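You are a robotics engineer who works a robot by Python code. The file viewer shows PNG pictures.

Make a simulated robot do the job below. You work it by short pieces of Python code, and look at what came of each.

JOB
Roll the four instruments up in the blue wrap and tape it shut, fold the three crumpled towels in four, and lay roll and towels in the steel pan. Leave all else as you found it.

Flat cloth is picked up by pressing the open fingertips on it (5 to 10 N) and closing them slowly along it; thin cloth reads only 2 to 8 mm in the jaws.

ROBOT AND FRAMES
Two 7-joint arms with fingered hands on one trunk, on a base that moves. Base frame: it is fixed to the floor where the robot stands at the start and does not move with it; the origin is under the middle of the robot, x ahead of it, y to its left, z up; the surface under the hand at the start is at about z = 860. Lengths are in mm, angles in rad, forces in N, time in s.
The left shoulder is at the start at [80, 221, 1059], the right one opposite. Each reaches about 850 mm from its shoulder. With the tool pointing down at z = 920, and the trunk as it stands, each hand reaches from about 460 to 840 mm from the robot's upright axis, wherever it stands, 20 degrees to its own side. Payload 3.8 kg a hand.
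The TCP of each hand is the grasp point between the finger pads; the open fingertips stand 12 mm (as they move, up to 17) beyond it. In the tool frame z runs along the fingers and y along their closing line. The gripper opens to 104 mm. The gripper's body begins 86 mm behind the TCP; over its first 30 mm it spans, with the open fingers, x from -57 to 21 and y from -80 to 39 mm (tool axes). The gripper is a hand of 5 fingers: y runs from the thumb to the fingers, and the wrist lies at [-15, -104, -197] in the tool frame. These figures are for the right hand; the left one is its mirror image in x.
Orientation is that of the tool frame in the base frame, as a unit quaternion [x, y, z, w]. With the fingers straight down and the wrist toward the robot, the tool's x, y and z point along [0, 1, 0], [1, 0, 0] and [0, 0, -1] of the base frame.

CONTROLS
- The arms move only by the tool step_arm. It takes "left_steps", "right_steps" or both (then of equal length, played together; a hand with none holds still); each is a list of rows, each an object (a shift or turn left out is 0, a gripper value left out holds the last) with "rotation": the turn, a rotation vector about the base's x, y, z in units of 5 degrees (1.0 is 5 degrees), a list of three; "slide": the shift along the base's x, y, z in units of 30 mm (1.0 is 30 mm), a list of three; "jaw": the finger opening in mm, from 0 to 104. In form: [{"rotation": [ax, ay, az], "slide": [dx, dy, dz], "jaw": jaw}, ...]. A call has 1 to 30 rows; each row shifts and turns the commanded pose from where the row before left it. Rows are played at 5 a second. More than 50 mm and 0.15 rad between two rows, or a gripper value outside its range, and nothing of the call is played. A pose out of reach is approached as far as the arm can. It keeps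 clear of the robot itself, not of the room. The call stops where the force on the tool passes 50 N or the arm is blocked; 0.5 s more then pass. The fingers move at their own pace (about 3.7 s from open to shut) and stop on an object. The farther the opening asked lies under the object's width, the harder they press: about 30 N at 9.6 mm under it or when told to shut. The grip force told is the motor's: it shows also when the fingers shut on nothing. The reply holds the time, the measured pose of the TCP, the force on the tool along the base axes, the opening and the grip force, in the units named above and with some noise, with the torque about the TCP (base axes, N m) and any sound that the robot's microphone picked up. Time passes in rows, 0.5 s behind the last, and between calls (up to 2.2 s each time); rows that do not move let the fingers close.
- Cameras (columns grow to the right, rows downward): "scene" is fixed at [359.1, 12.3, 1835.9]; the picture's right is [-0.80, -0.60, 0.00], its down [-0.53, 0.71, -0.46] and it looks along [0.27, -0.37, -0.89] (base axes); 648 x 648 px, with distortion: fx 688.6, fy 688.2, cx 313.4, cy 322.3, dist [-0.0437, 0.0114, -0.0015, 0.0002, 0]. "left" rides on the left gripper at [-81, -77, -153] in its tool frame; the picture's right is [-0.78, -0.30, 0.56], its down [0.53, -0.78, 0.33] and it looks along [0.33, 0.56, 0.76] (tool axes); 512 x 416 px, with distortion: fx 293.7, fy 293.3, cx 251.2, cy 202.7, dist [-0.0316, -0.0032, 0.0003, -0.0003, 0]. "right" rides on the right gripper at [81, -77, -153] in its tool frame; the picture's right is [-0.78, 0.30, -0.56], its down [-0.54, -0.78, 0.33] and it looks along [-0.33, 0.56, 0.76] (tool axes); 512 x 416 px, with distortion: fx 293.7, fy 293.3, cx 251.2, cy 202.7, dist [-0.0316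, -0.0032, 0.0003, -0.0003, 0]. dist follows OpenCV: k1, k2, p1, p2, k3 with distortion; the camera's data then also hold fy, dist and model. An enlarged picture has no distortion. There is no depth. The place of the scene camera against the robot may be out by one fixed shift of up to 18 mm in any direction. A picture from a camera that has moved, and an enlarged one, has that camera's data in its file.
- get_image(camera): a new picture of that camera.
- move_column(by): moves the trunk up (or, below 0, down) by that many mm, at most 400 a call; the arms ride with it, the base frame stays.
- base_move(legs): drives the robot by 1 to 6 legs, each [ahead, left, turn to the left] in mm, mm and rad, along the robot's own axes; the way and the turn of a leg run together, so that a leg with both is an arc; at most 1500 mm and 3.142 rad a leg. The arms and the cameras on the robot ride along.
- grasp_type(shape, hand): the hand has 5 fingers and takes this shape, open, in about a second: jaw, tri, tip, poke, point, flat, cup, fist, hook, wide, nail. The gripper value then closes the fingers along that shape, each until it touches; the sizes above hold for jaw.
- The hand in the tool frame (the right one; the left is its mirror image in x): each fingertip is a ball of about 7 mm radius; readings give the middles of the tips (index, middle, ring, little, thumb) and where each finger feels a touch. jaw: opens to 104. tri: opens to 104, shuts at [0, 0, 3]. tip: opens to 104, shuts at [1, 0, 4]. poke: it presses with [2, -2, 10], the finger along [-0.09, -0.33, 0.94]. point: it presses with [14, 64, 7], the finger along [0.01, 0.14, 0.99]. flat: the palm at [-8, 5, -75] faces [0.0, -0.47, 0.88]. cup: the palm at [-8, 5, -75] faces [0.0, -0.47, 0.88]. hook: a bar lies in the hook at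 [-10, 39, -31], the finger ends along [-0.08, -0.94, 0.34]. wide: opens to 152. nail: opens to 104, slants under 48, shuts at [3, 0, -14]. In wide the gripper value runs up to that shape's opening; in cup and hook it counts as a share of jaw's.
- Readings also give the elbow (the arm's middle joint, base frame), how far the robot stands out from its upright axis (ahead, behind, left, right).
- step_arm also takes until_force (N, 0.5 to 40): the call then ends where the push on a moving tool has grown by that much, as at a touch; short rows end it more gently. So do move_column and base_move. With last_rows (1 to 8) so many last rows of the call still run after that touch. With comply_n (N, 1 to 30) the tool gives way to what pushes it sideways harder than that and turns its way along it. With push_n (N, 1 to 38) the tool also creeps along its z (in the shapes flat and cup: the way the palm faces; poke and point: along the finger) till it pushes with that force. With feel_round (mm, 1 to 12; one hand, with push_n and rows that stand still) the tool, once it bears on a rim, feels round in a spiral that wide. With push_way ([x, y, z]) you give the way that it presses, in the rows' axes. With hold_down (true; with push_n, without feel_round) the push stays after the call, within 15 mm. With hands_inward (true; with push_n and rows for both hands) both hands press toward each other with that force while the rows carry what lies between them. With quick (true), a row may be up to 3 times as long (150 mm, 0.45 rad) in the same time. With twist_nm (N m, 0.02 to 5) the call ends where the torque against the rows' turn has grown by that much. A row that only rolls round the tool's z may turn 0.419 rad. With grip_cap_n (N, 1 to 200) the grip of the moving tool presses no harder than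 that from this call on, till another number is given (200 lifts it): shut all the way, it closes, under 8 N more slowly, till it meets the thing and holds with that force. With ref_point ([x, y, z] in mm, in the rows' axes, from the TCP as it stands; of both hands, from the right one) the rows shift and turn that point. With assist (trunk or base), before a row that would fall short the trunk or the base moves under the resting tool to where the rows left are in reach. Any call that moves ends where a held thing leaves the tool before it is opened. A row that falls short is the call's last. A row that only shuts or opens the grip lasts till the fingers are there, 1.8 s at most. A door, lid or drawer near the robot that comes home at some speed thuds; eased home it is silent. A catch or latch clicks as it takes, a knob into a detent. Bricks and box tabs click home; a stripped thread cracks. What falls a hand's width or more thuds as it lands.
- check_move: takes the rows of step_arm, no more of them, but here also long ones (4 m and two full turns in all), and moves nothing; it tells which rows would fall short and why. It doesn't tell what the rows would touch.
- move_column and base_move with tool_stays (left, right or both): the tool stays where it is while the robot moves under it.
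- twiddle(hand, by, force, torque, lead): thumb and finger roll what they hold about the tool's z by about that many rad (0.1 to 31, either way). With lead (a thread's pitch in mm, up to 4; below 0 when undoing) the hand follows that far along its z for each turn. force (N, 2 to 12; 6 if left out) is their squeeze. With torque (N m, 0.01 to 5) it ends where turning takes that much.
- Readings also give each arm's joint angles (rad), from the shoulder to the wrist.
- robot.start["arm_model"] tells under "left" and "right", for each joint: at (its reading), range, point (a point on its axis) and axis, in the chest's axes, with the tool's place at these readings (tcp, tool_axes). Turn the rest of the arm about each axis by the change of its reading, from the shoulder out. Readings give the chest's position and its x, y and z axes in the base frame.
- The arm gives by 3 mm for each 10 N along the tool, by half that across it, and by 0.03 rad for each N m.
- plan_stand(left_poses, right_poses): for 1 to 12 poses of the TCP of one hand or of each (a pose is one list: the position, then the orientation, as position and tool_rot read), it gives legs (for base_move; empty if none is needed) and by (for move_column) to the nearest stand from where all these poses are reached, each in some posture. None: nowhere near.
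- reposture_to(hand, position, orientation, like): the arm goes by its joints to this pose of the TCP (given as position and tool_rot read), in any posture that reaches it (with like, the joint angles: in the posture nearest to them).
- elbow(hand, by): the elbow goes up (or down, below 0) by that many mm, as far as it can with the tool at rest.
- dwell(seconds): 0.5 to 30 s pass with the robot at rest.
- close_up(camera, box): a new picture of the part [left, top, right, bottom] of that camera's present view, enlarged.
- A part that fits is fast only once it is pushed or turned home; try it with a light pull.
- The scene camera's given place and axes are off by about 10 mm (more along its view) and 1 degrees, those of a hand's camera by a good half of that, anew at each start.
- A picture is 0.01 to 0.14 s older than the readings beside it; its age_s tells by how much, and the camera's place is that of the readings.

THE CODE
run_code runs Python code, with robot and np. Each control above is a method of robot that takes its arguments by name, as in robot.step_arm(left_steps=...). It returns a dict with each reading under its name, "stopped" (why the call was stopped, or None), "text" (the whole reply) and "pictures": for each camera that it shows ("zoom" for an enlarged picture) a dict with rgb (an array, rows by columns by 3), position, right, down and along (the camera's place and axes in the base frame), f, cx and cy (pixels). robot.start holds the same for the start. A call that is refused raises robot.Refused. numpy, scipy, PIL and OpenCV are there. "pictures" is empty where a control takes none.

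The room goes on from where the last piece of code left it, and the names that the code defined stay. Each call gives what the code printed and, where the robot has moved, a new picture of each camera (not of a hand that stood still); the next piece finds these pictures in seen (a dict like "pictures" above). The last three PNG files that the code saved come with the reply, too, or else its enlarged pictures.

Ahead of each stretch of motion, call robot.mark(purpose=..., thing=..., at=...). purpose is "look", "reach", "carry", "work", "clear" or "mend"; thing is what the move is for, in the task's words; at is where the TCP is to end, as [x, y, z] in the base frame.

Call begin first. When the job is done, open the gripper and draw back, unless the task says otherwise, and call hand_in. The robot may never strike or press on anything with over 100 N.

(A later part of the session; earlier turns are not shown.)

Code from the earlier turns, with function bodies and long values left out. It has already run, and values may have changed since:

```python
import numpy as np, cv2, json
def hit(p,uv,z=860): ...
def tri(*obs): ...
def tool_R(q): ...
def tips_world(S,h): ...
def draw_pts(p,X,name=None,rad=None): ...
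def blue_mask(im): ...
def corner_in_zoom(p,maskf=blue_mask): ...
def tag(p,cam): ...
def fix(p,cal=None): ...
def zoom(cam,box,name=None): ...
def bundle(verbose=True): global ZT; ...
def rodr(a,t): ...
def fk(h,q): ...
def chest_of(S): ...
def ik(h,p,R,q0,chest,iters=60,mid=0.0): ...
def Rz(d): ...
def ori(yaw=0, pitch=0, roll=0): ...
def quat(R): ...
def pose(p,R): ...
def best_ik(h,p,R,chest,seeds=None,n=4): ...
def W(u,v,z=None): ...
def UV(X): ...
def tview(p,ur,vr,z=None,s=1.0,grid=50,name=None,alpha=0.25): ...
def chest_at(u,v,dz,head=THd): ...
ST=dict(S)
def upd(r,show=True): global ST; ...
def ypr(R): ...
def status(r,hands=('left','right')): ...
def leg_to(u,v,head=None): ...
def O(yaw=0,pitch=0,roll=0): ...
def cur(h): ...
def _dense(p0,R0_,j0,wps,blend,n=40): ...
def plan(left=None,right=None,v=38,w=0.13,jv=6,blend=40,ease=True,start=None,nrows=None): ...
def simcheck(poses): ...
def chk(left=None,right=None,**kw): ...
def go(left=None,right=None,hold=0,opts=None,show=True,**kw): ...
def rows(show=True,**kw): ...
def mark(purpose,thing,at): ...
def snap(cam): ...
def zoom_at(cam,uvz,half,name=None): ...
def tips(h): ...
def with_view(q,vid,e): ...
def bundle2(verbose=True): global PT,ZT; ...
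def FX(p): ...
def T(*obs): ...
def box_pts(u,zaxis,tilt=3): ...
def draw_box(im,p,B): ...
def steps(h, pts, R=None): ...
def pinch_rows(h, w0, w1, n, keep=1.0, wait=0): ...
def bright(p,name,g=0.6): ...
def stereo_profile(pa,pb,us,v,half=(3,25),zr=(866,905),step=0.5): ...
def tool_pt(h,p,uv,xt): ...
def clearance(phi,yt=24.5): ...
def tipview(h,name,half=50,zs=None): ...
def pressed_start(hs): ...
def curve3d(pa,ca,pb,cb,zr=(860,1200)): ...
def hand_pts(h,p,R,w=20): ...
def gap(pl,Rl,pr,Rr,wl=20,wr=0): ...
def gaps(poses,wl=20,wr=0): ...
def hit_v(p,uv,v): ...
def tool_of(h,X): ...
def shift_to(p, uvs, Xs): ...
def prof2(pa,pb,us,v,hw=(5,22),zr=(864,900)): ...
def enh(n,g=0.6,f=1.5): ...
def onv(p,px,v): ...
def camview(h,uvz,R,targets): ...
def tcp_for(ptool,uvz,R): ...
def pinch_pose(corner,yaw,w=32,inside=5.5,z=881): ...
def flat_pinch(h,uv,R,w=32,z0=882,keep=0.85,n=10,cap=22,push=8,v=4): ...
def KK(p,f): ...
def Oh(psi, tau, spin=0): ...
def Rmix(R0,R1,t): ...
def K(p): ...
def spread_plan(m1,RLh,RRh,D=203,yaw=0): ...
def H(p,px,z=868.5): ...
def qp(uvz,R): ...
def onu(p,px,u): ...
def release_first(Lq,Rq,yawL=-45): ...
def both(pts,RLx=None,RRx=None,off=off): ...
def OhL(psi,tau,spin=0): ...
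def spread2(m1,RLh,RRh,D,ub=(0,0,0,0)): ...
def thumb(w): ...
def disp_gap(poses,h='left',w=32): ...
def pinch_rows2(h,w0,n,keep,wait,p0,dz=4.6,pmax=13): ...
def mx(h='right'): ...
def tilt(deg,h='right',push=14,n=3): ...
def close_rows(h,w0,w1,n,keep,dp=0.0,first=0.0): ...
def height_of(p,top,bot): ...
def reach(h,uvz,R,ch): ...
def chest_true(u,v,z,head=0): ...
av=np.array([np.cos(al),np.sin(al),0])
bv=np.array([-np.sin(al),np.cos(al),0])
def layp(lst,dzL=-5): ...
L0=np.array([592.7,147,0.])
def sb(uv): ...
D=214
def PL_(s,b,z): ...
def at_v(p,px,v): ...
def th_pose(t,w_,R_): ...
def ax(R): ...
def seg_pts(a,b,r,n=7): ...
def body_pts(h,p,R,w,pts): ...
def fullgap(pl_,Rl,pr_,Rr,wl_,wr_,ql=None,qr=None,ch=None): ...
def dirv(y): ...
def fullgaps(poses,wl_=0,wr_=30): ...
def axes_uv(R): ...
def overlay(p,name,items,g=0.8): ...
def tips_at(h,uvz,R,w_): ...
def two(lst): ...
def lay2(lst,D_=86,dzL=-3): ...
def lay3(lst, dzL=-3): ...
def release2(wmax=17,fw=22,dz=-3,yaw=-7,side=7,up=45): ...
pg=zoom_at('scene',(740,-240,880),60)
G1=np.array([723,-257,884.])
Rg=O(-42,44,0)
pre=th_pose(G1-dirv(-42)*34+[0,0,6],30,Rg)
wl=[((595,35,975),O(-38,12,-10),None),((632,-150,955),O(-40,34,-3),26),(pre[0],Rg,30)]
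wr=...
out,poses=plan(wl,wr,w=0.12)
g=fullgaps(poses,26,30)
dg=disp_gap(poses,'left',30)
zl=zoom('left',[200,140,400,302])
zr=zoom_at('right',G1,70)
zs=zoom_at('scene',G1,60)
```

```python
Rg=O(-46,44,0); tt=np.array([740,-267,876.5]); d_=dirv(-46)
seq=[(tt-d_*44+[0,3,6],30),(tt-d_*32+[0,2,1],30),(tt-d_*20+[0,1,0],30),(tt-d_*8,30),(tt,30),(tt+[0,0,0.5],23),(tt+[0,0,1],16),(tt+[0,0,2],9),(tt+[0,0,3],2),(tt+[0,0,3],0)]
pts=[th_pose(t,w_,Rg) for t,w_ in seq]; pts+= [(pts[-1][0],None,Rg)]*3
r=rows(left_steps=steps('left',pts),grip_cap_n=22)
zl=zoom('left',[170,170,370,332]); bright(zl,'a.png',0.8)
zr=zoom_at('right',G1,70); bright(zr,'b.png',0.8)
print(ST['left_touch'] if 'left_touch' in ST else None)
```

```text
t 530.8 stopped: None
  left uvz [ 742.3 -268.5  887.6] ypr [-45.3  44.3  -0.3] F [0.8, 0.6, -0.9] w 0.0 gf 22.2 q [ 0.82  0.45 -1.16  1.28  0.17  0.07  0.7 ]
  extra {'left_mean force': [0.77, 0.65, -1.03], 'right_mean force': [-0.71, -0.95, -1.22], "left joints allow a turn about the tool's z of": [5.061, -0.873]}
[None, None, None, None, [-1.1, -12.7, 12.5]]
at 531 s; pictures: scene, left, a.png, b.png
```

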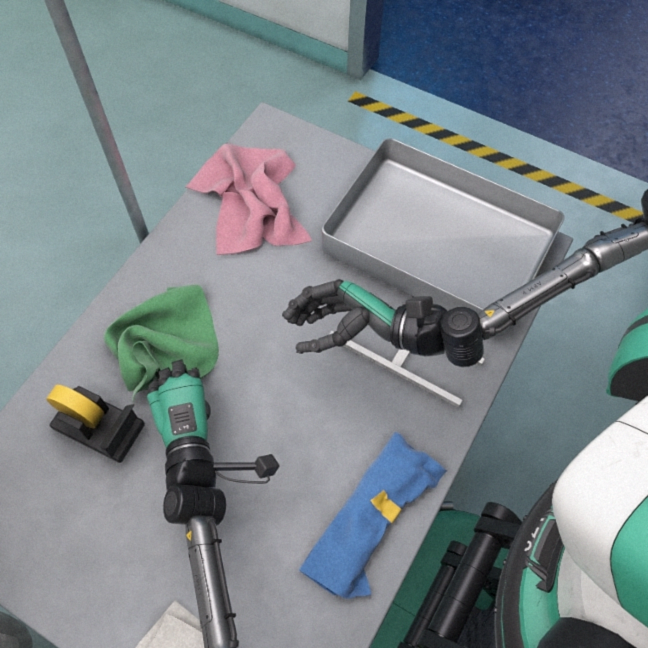

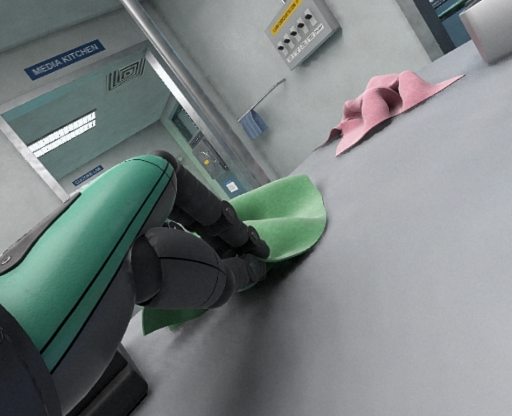

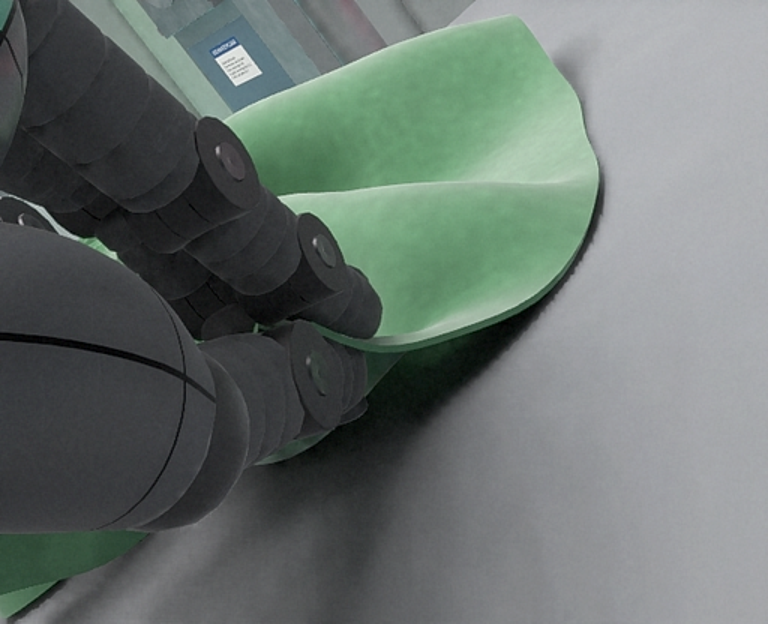

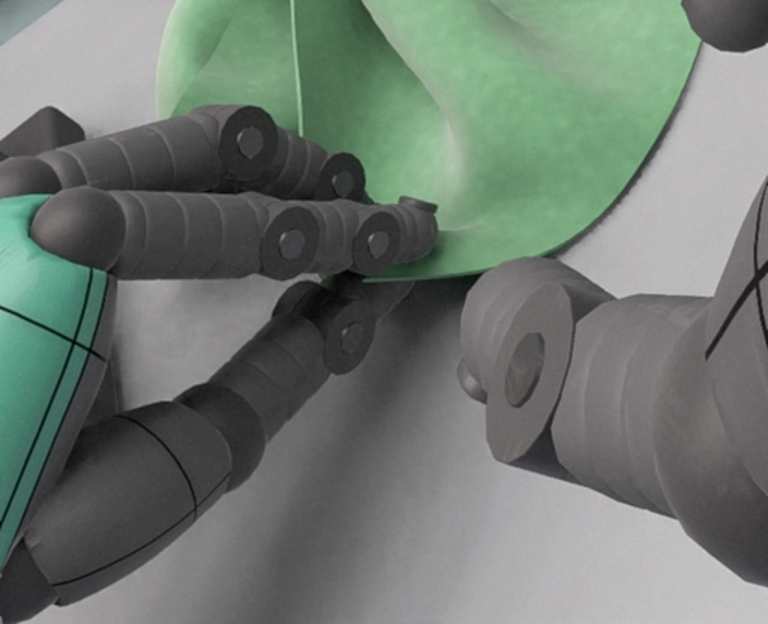

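```python
wl=[((738,-272,960),O(-44,42,0),None),((705,-262,1080),O(-32,34,0),None),((668,-232,1178),O(-18,26,0),None)]
out,poses=plan(wl,None,v=26); print(fullgaps(poses,0,34))
mark('work','green towel',wl[-1][0])
r=go(left=wl,v=26,hold=3)
ps=zoom_at('scene',(690,-260,1000),200); bright(ps,'a.png',0.8)
pr=snap('right'); bright(pr,'b.png',0.8)
pl=snap('left'); bright(pl,'c.png',0.8)
```

```text
([122, 116, 106, 101, 100, 105, 113, 121, 114, 112, 115, 125, 138, 145], [0.5, 0.17])
t 534.1 stopped: None
  left uvz [ 668.5 -232.5 1177.5] ypr [-18.6  25.8   0.5] F [0.4, 0.5, -0.7] w 0.0 gf 22.4 q [ 1.37  0.57 -1.07  2.01  0.6  -1.35  0.95]
  extra {'left_mean force': [0.13, 0.57, -0.82], 'right_mean force': [-0.68, -1.14, -1.22], "left joints allow a turn about the tool's z of": [3.665, -2.094]}
at 535 s; pictures: scene, left, a.png, b.png, c.png
```

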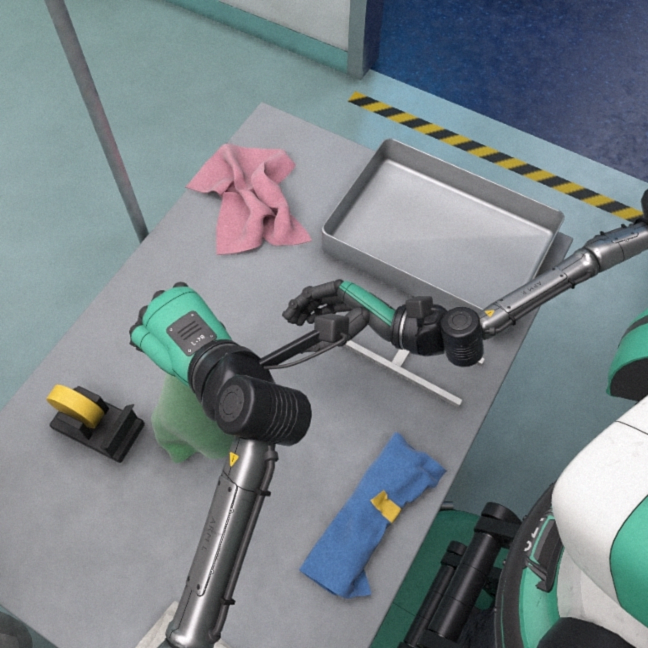

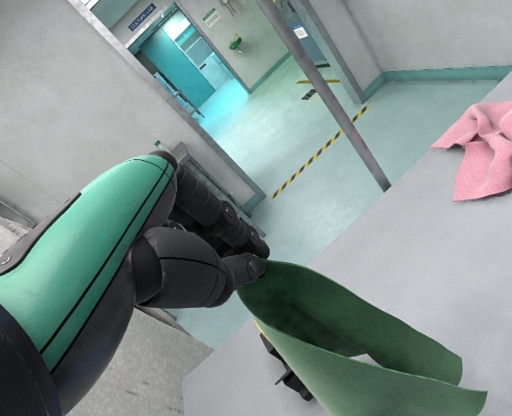

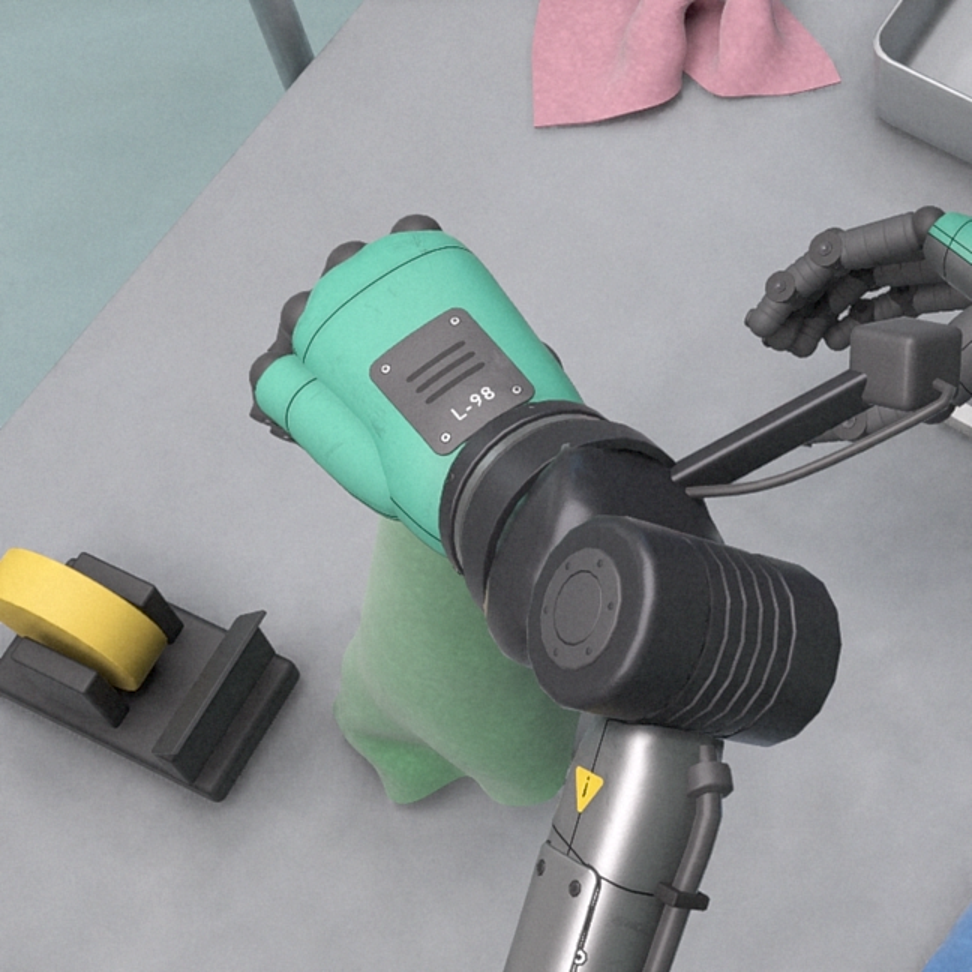

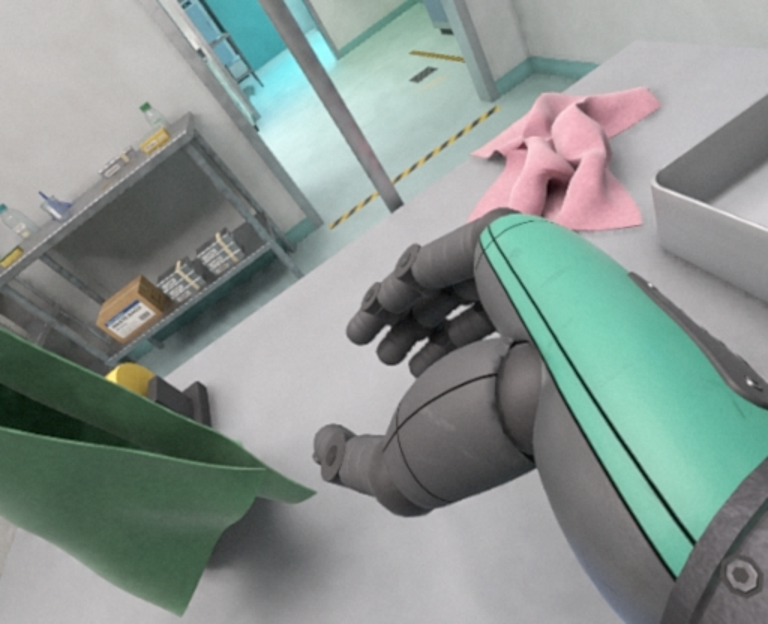

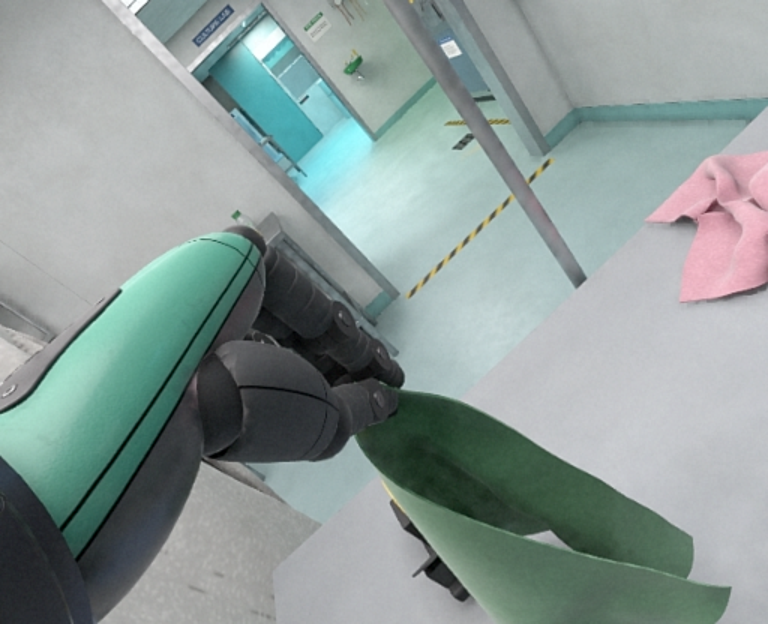

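```python
zr=zoom('right',[0,215,248,416]); bright(zr,'a.png',0.7)
zl=zoom('left',[290,236,512,416]); bright(zl,'b.png',0.7)
for a in [(692,537),(731,588)]:
    print(a,[(b,T((pl,K(a)),(pr,K(b)))) for b in [(243,442),(315,492),(268,470)]])
```

```text
(692, 537) [((243, 442), (array([ 632.5, -292.9,  990.1]), array([1.4, 1.4]))), ((315, 492), (array([ 648.2, -291.8,  922.5]), array([10.8, 10.8]))), ((268, 470), (array([ 636.1, -291. ,  967. ]), array([4.9, 4.9])))]
(731, 588) [((243, 442), (array([ 611. , -294.9,  999.3]), array([12.8, 12.8]))), ((315, 492), (array([ 625.4, -292.6,  931.7]), array([4.1, 4.1]))), ((268, 470), (array([ 614.8, -292.4,  975.5]), array([7.8, 7.8])))]
at 537 s; pictures: a.png, b.png
```

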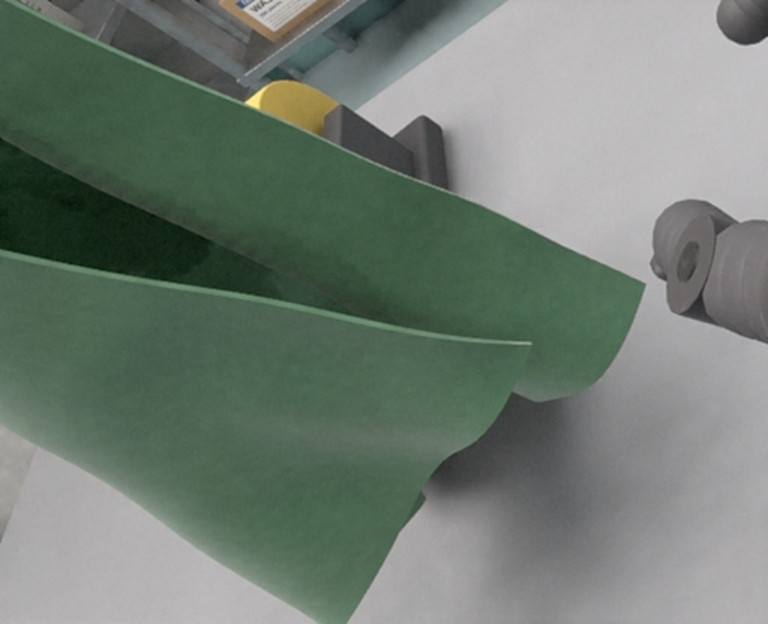

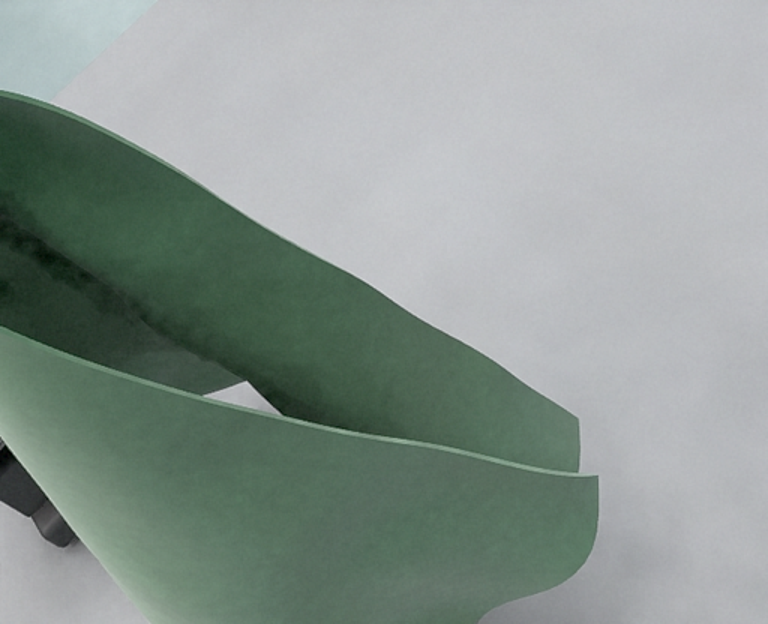

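```python
zr2=zoom('right',[0,215,248,416]); bright(zr2,'a.png',0.7)
zl2=zoom('left',[290,236,512,416]); bright(zl2,'b.png',0.7)
print(np.abs(zr2['rgb'].astype(int)-zr['rgb']).mean(),np.abs(zl2['rgb'].astype(int)-zl['rgb']).mean())
print(T((zl,K((578,418))),(zr,K((645,285)))),T((zl,K((598,476))),(zr,K((531,343)))))
```

```text
7.383544921875 9.638264973958334
(array([ 651.7, -293.9,  929.6]), array([2.8, 2.8])) (array([ 622.2, -283. ,  971.6]), array([4.1, 4.1]))
at 539 s; pictures: a.png, b.png
```

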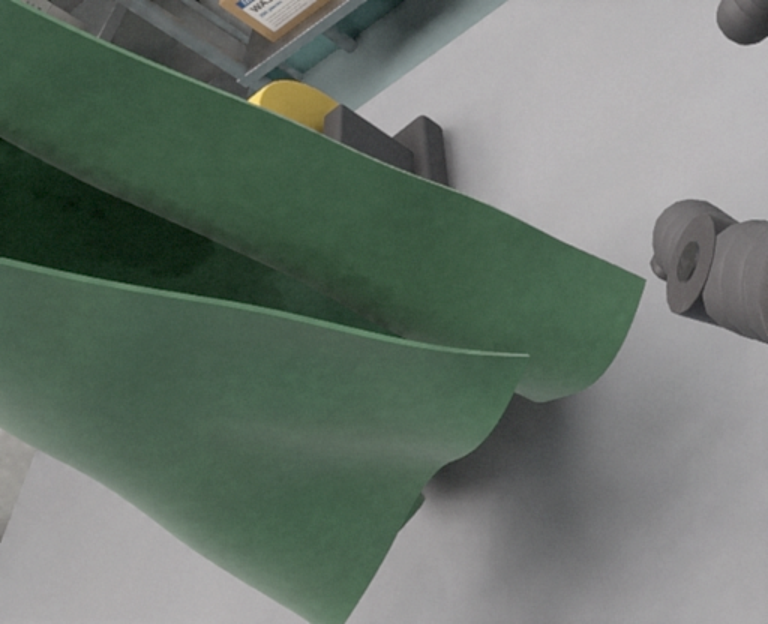

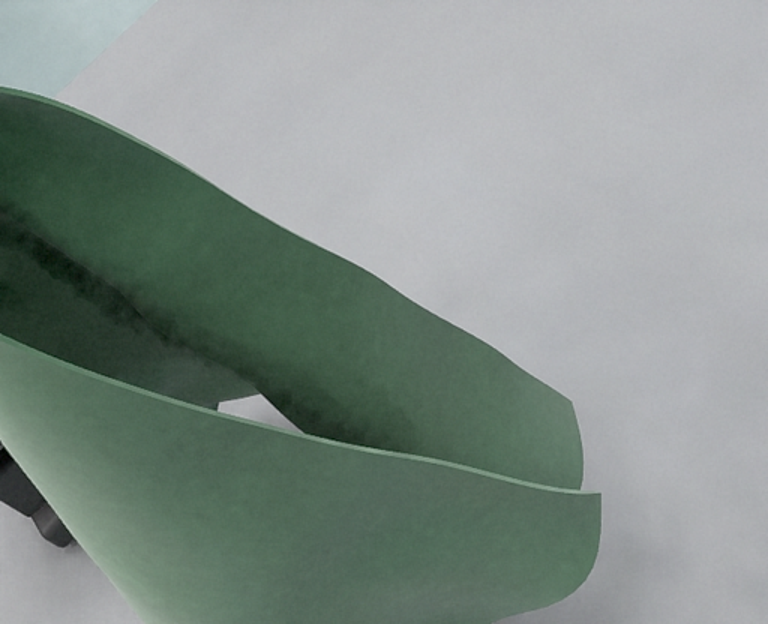

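```python
print(T((zl2,K((572,402))),(zr2,K((645,281)))),T((zl2,K((601,493))),(zr2,K((528,355)))))
print(curve3d(zl2,[K(p) for p in [(576,420),(582,450),(582,485)]],zr2,[K(p) for p in [(645,281),(633,325),(615,360),(595,384),(565,397),(540,402),(515,395)]],(860,1000)))
print(curve3d(zl2,[K(p) for p in [(540,381),(495,348),(430,310),(370,270)]],zr2,[K(p) for p in [(645,281),(570,248),(480,203),(400,172),(330,137),(250,103),(100,40)]],(860,1100)))
print(curve3d(zl2,[K(p) for p in [(601,520),(595,560),(570,592),(520,615)]],zr2,[K(p) for p in [(528,355),(512,398),(492,432),(465,455),(440,468),(420,495)]],(860,1100)))
zs=zoom_at('scene',(650,-260,940),110); bright(zs,'a.png',0.8)
```

```text
(array([ 653.7, -295.3,  930.7]), array([4.3, 4.3])) (array([ 620.2, -280.9,  970.4]), array([3.8, 3.8]))
[[ 653.9 -294.6  930.     8.7]
 [ 648.9 -289.7  927.     0.2]
 [ 644.3 -282.6  923.     0.2]]
[[ 642.2 -291.7  987.     0.3]
 [ 640.3 -288.  1016.5    0.3]
 [ 643.1 -282.4 1041.     0.3]
 [ 641.6 -278.2 1070.     0.1]]
[[ 620.5 -278.1  968.     5.6]
 [ 617.3 -270.3  963.     0.4]
 [ 618.1 -260.2  955.5    0.4]
 [ 624.7 -246.   943.5    0.1]]
at 539 s; pictures: a.png
```

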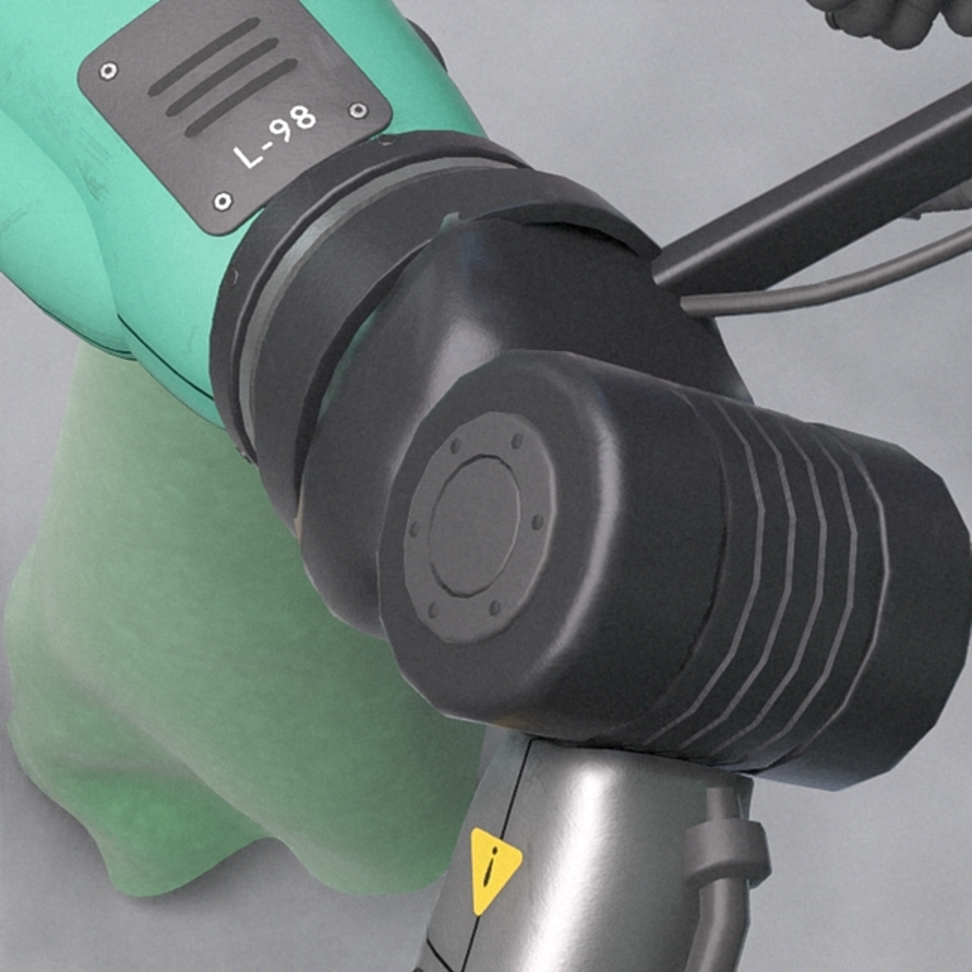

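```python
GPg=np.array([643,-281.5,941.]); Rg=Oh(98,20); xg,yg,zg=axes_uv(Rg)
wr=[((640,-355,975),Oh(80,21),None),(GPg-zg*42+[3,0,0],Rg,32)]
out,poses=plan(None,wr,w=0.12); print(fullgaps(poses,0,32)); chk(None,wr,w=0.12)
mark('reach','green towel',GPg)
r=go(right=wr,w=0.12,hold=2)
zr=zoom('right',[60,150,330,369]); bright(zr,'a.png',0.7)
zl=zoom('left',[340,276,512,416]); bright(zl,'b.png',0.7)
print(tips('right'))
```

```text
([145, 151, 165, 179, 192, 205, 210, 211, 211], [0.5, 0.17])
 sim right err 0.0 margin 0.2 q [ 1.34  0.99 -1.84  1.59  0.34  0.4   2.25] elbow [ 335. -679. 1173.]
 rows 8
every row is in reach
right fingertips at the last pose, as now bent (base frame): [[700.0, -252.0, 960.0], [701.0, -257.0, 944.0], [703.0, -267.0, 929.0], [709.0, -282.0, 920.0], [652.0, -266.0, 955.0]]
t 540.9 stopped: None
  right uvz [ 651.5 -321.   955.6] ypr [ 8.2  0.  69.9] F [-1.0, -1.4, -1.0] w 31.2 gf 0.0 q [ 1.07  1.   -1.48  1.59 -0.14  0.39  2.62]
  extra {'left_mean force': [0.15, 0.39, -0.84], 'right_mean force': [-0.88, -1.17, -0.96], "right joints allow a turn about the tool's z of": [0.524, -1.396]}
[[ 673.  -311.9  958.8]
 [ 674.2 -317.3  943.9]
 [ 676.3 -327.   928.6]
 [ 680.7 -343.2  920. ]
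 [ 625.6 -321.6  954.9]]
at 541 s; pictures: scene, right, a.png, b.png
```

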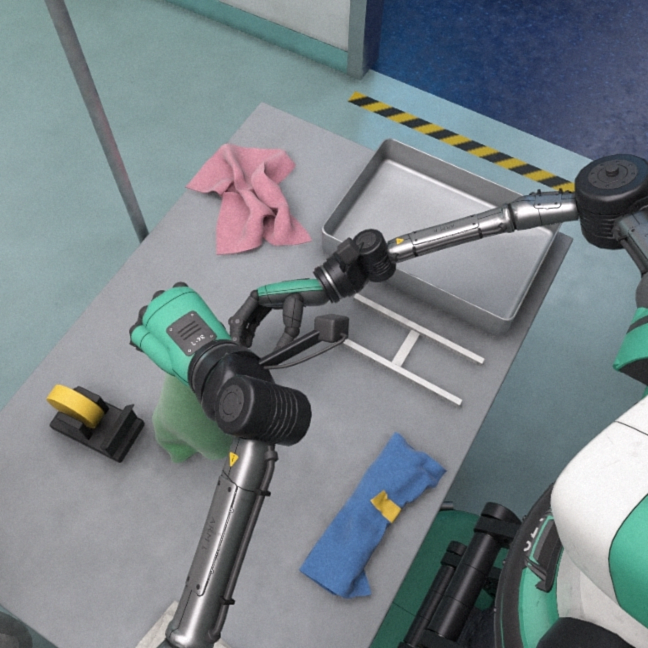

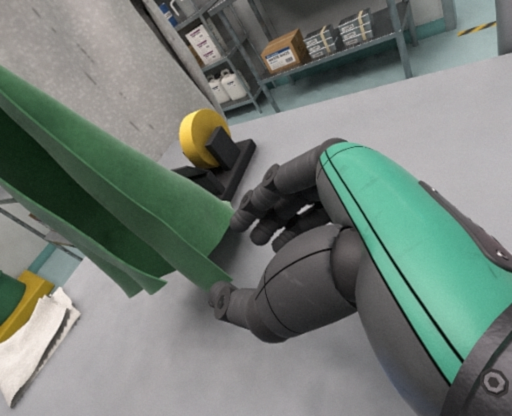

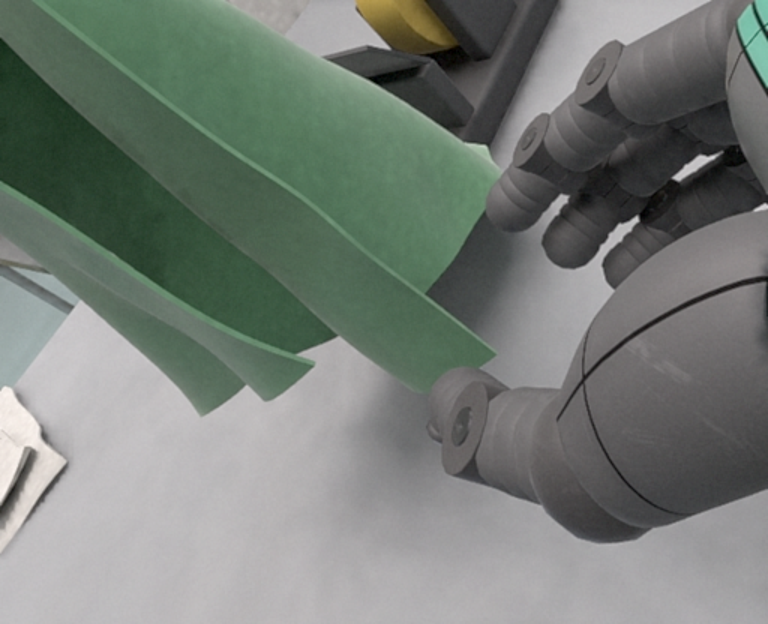

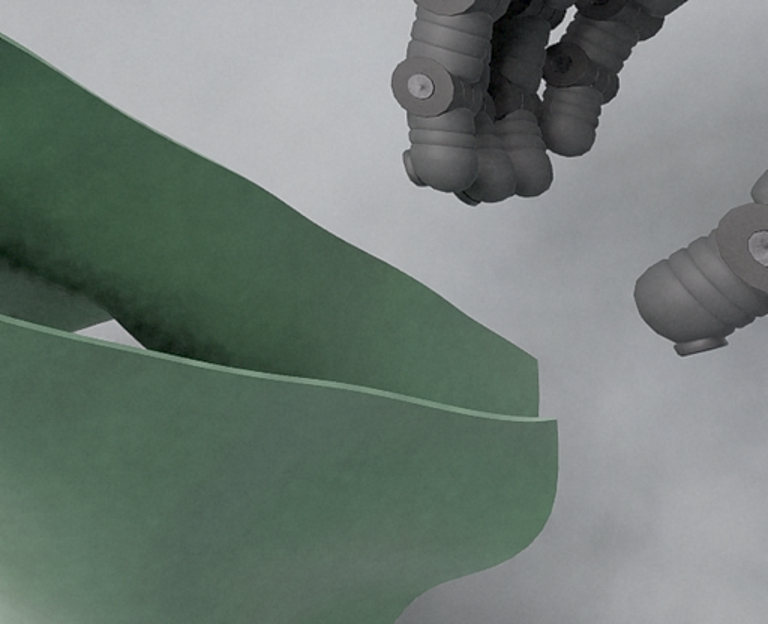

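```python
C,_=T((zl,K((538,360))),(zr,K((495,355)))); print('corner',C,_)
print('near corner',T((zl,K((557,420))),(zr,K((315,363)))))
a,_=T((zl,K((668,300))),(zr,K((462,398)))); b,_2=T((zl,K((443,162))),(zr,K((515,203)))); print(a,_,b,_2); print(tips('right')[4]-a,tips('right')[0]-b)
print('R+R',T((zr2,K((645,281))),(zr,K((495,355)))),T((zr2,K((528,355))),(zr,K((315,363)))))
print(curve3d(zr,[K(p) for p in [(470,370),(440,385),(420,390)]],zr2,[K(p) for p in [(645,281),(633,325),(615,360),(595,384),(565,397),(540,402),(515,395)]],(860,1000)))
print(curve3d(zr,[K(p) for p in [(460,325),(425,295),(370,255),(305,203)]],zl,[K(p) for p in [(538,360),(470,320),(420,283),(325,232),(250,180),(130,120)]],(860,1100)))
```

```text
corner [ 649.5 -297.9  931.6] [2.8 2.8]
near corner (array([ 624.7, -288.6,  971.1]), array([2.8, 2.8]))
[ 630.9 -322.9  959.6] [4. 4.] [ 675.9 -314.1  964. ] [3.8 3.8]
[-5.3  1.3 -4.7] [-2.9  2.2 -5.2]
R+R (array([ 648.5, -294.7,  929.4]), array([1.7, 1.7])) (array([ 625.1, -271.7,  959.2]), array([0.6, 0.6]))
[[ 644.4 -282.1  921.     2.1]
 [ 634.4 -290.2  935.5    0.2]
 [ 627.  -306.9  955.     0.1]]
[[ 647.2 -297.1  945.     0.8]
 [ 648.2 -294.4  957.     0.4]
 [ 648.1 -290.9  974.     0.7]
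 [ 648.4 -288.7  994.     0.7]]
at 541 s; pictures: none, as the robot has not moved
```

```python
GP2=np.array([644.5,-283,940.5]); p0=UV(cur('right')[0])
pts=[(p0+(GP2-p0)*t,w_) for t,w_ in [(0.15,None),(0.45,None),(0.75,None),(0.95,27),(1.0,20)]]+[(GP2,w_) for w_ in [13,6,0,None,None,None,None]]
r=rows(right_steps=steps('right',pts),grip_cap_n=22)
zr=zoom('right',[90,170,330,365]); bright(zr,'a.png',0.7)
zl=zoom('left',[340,276,512,416]); bright(zl,'b.png',0.7)
zw=zoom('right',[0,270,180,416]); bright(zw,'c.png',1.2)
```

```text
t 545.2 stopped: None
  right uvz [ 644.1 -282.4  940.3] ypr [ 8.1  0.1 69.9] F [-0.6, -1.1, 0.1] w 2.0 gf 21.6 q [ 1.02  0.93 -1.47  1.61 -0.14  0.3   2.58]
  extra {'left_mean force': [0.12, 0.38, -1.21], 'right_mean force': [-0.72, -1.28, -0.51], "right joints allow a turn about the tool's z of": [0.698, -1.571]}
at 546 s; pictures: scene, right, a.png, b.png, c.png
```

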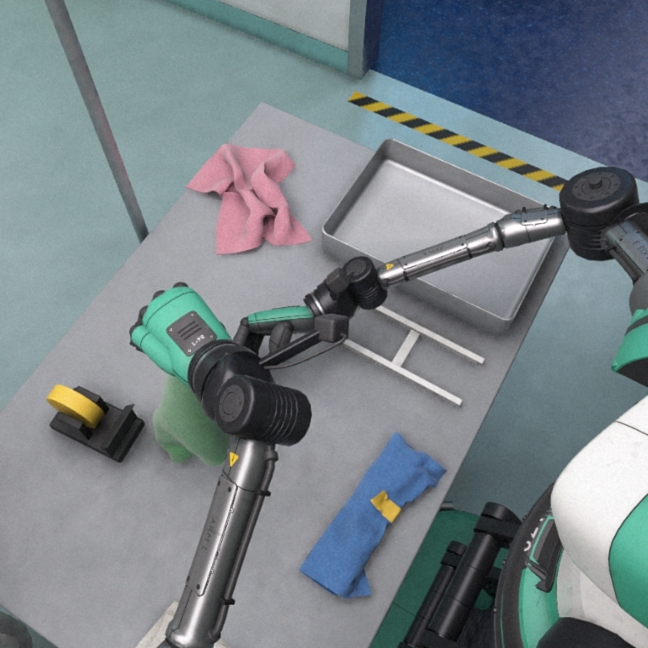

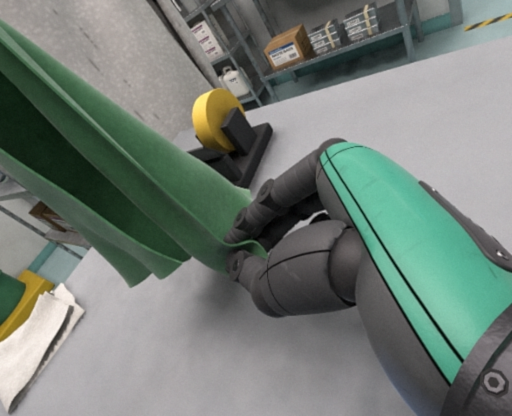

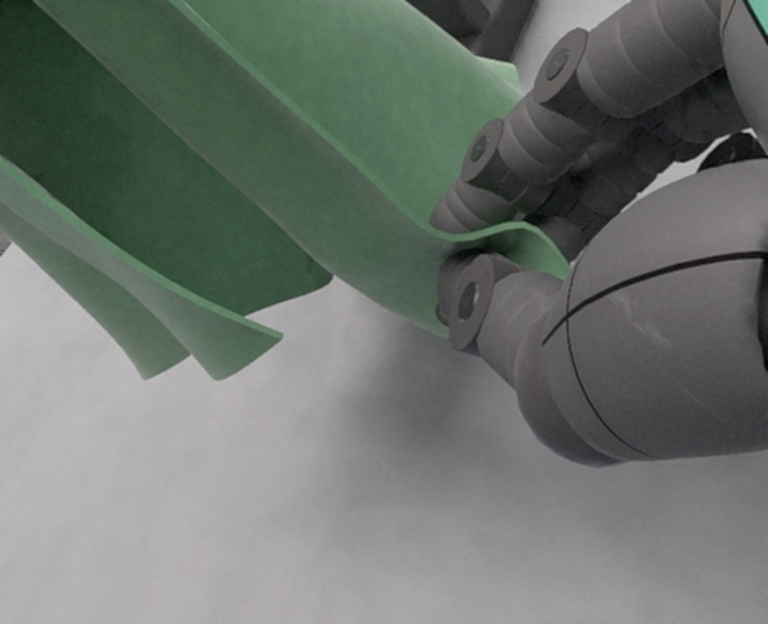

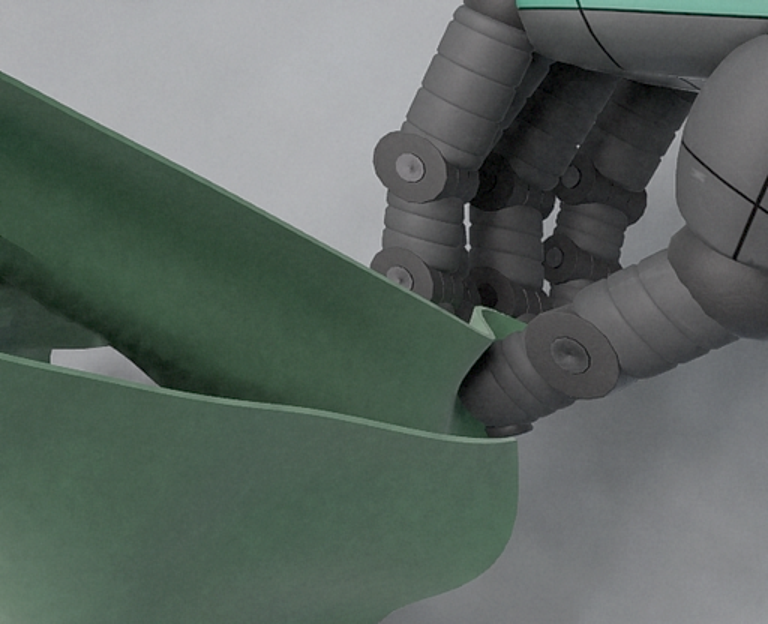

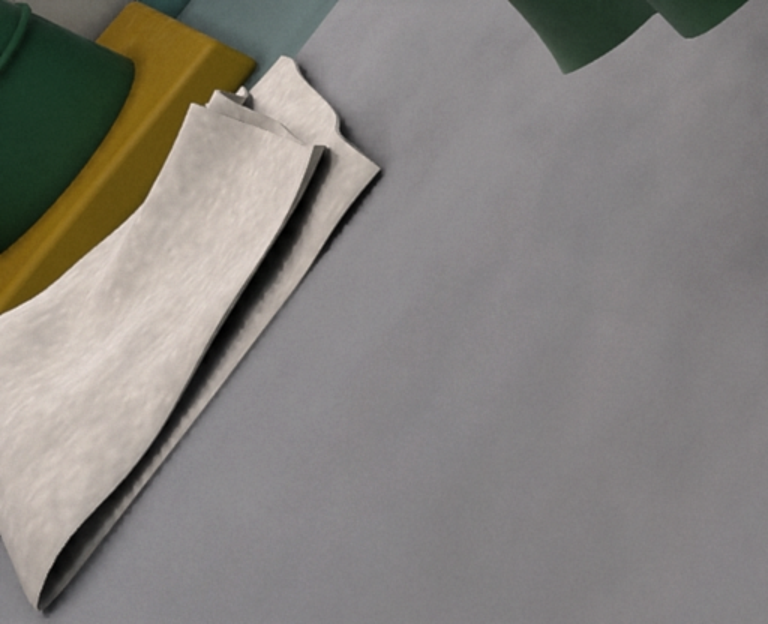

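```python
print(L0,av,bv,D)
RLh,RRh,RLf,RRf=O(-18,8,3),O(28,10,-4),O(-14,-5),O(29,-5)
D=232; L0=np.array([666,147,0.]); m1=L0-bv*D/2+[0,0,1140]
wl,wr=spread_plan(m1,RLh,RRh,D,10)
wl=[(p+[0,0,-5*(i+1)/4],R_,None) for i,(p,R_) in enumerate(wl)]; wr=[(p,R_,None) for p,R_ in wr]
print([x[0].round(0) for x in wl],[x[0].round(0) for x in wr])
out,poses=plan(wl,wr,v=28,w=0.11); print(fullgaps(poses,0,2),disp_gap(poses,'right',2)); chk(wl,wr,v=28,w=0.11)
print(np.linalg.norm(poses['left'][0]-poses['right'][0],axis=1).round(0))
```

```text
[592.7 147.    0. ] [0.98480775 0.17364818 0.        ] [-0.17364818  0.98480775  0.        ] 214
[array([ 665., -123., 1196.]), array([ 663.,  -21., 1192.]), array([ 663.,   70., 1171.]), array([ 666.,  147., 1135.])] [array([ 658., -247.,  992.]), array([ 674., -204., 1045.]), array([ 691., -150., 1095.]), array([ 706.,  -81., 1140.])]
([188, 188, 189, 192, 195, 192, 184, 177, 169, 158, 147, 136, 122, 107, 93, 87], [0.44, 0.3]) [130, 126, 116, 108, 102, 97, 92, 88, 86, 88, 95, 107, 123, 141, 159, 168]
 sim left err 0.0 margin 0.44 q [ 1.29  1.38 -0.95  1.76  1.48 -1.08  0.03] elbow [ 238.  273. 1223.]
 sim right err 0.0 margin 0.02 q [ 2.04  0.05 -1.85  1.3   1.35 -0.91  0.94] elbow [ 432. -437. 1342.]
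 rows 15
every row is in reach
left fingertips at the last pose, as now bent (base frame): [[654.0, 197.0, 1131.0], [656.0, 214.0, 1133.0], [656.0, 232.0, 1137.0], [660.0, 246.0, 1150.0], [648.0, 206.0, 1132.0]]
right fingertips at the last pose, as now bent (base frame): [[717.0, -11.0, 1137.0], [723.0, -26.0, 1139.0], [729.0, -42.0, 1141.0], [736.0, -54.0, 1155.0], [709.0, -23.0, 1138.0]]
[243. 241. 238. 237. 237. 236. 234. 234. 234. 232. 231. 231. 230. 229. 230. 232.]
at 546 s; pictures: scene
```

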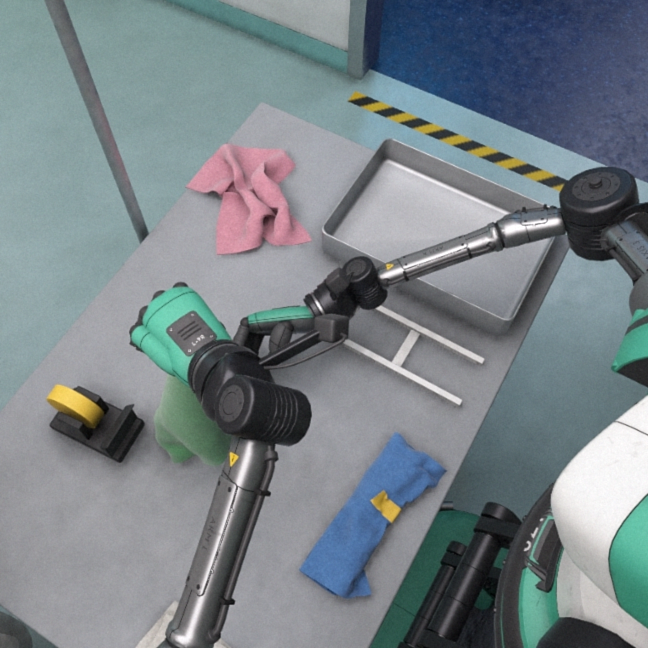

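```python
wl[-1]=(wl[-1][0]+[0,0,5],wl[-1][1],None); wr[-1]=(wr[-1][0]+[0,0,5],wr[-1][1],None)
mark('work','green towel',wl[-1][0])
r=go(left=wl,right=wr,v=24,w=0.10,hold=4)
ps=zoom_at('scene',(670,20,1000),240); bright(ps,'a.png',0.8)
pr=snap('right'); bright(pr,'b.png',0.8)
pl=snap('left'); bright(pl,'c.png',0.8)
```

```text
t 551.2 stopped: None
  left uvz [ 665.2  146.7 1140.9] ypr [-17.8   8.4   2.7] F [0.9, -3.1, 0.0] w 0.0 gf 22.0 q [ 1.19  1.37 -0.83  1.76  1.47 -1.1   0.04]
  right uvz [ 705.6  -79.5 1144.3] ypr [28.   9.7 -3.7] F [-1.3, 3.0, -0.7] w 1.6 gf 22.2 q [ 2.25 -0.05 -2.12  1.29  1.65 -0.72  0.94]
  extra {'left_mean force': [1.04, -2.87, -0.12], 'right_mean force': [-1.26, 3.11, -0.48], "left joints allow a turn about the tool's z of": [1.745, -3.316], "right joints allow a turn about the tool's z of": [1.047, -1.222]}
at 552 s; pictures: scene, right, left, a.png, b.png, c.png
```

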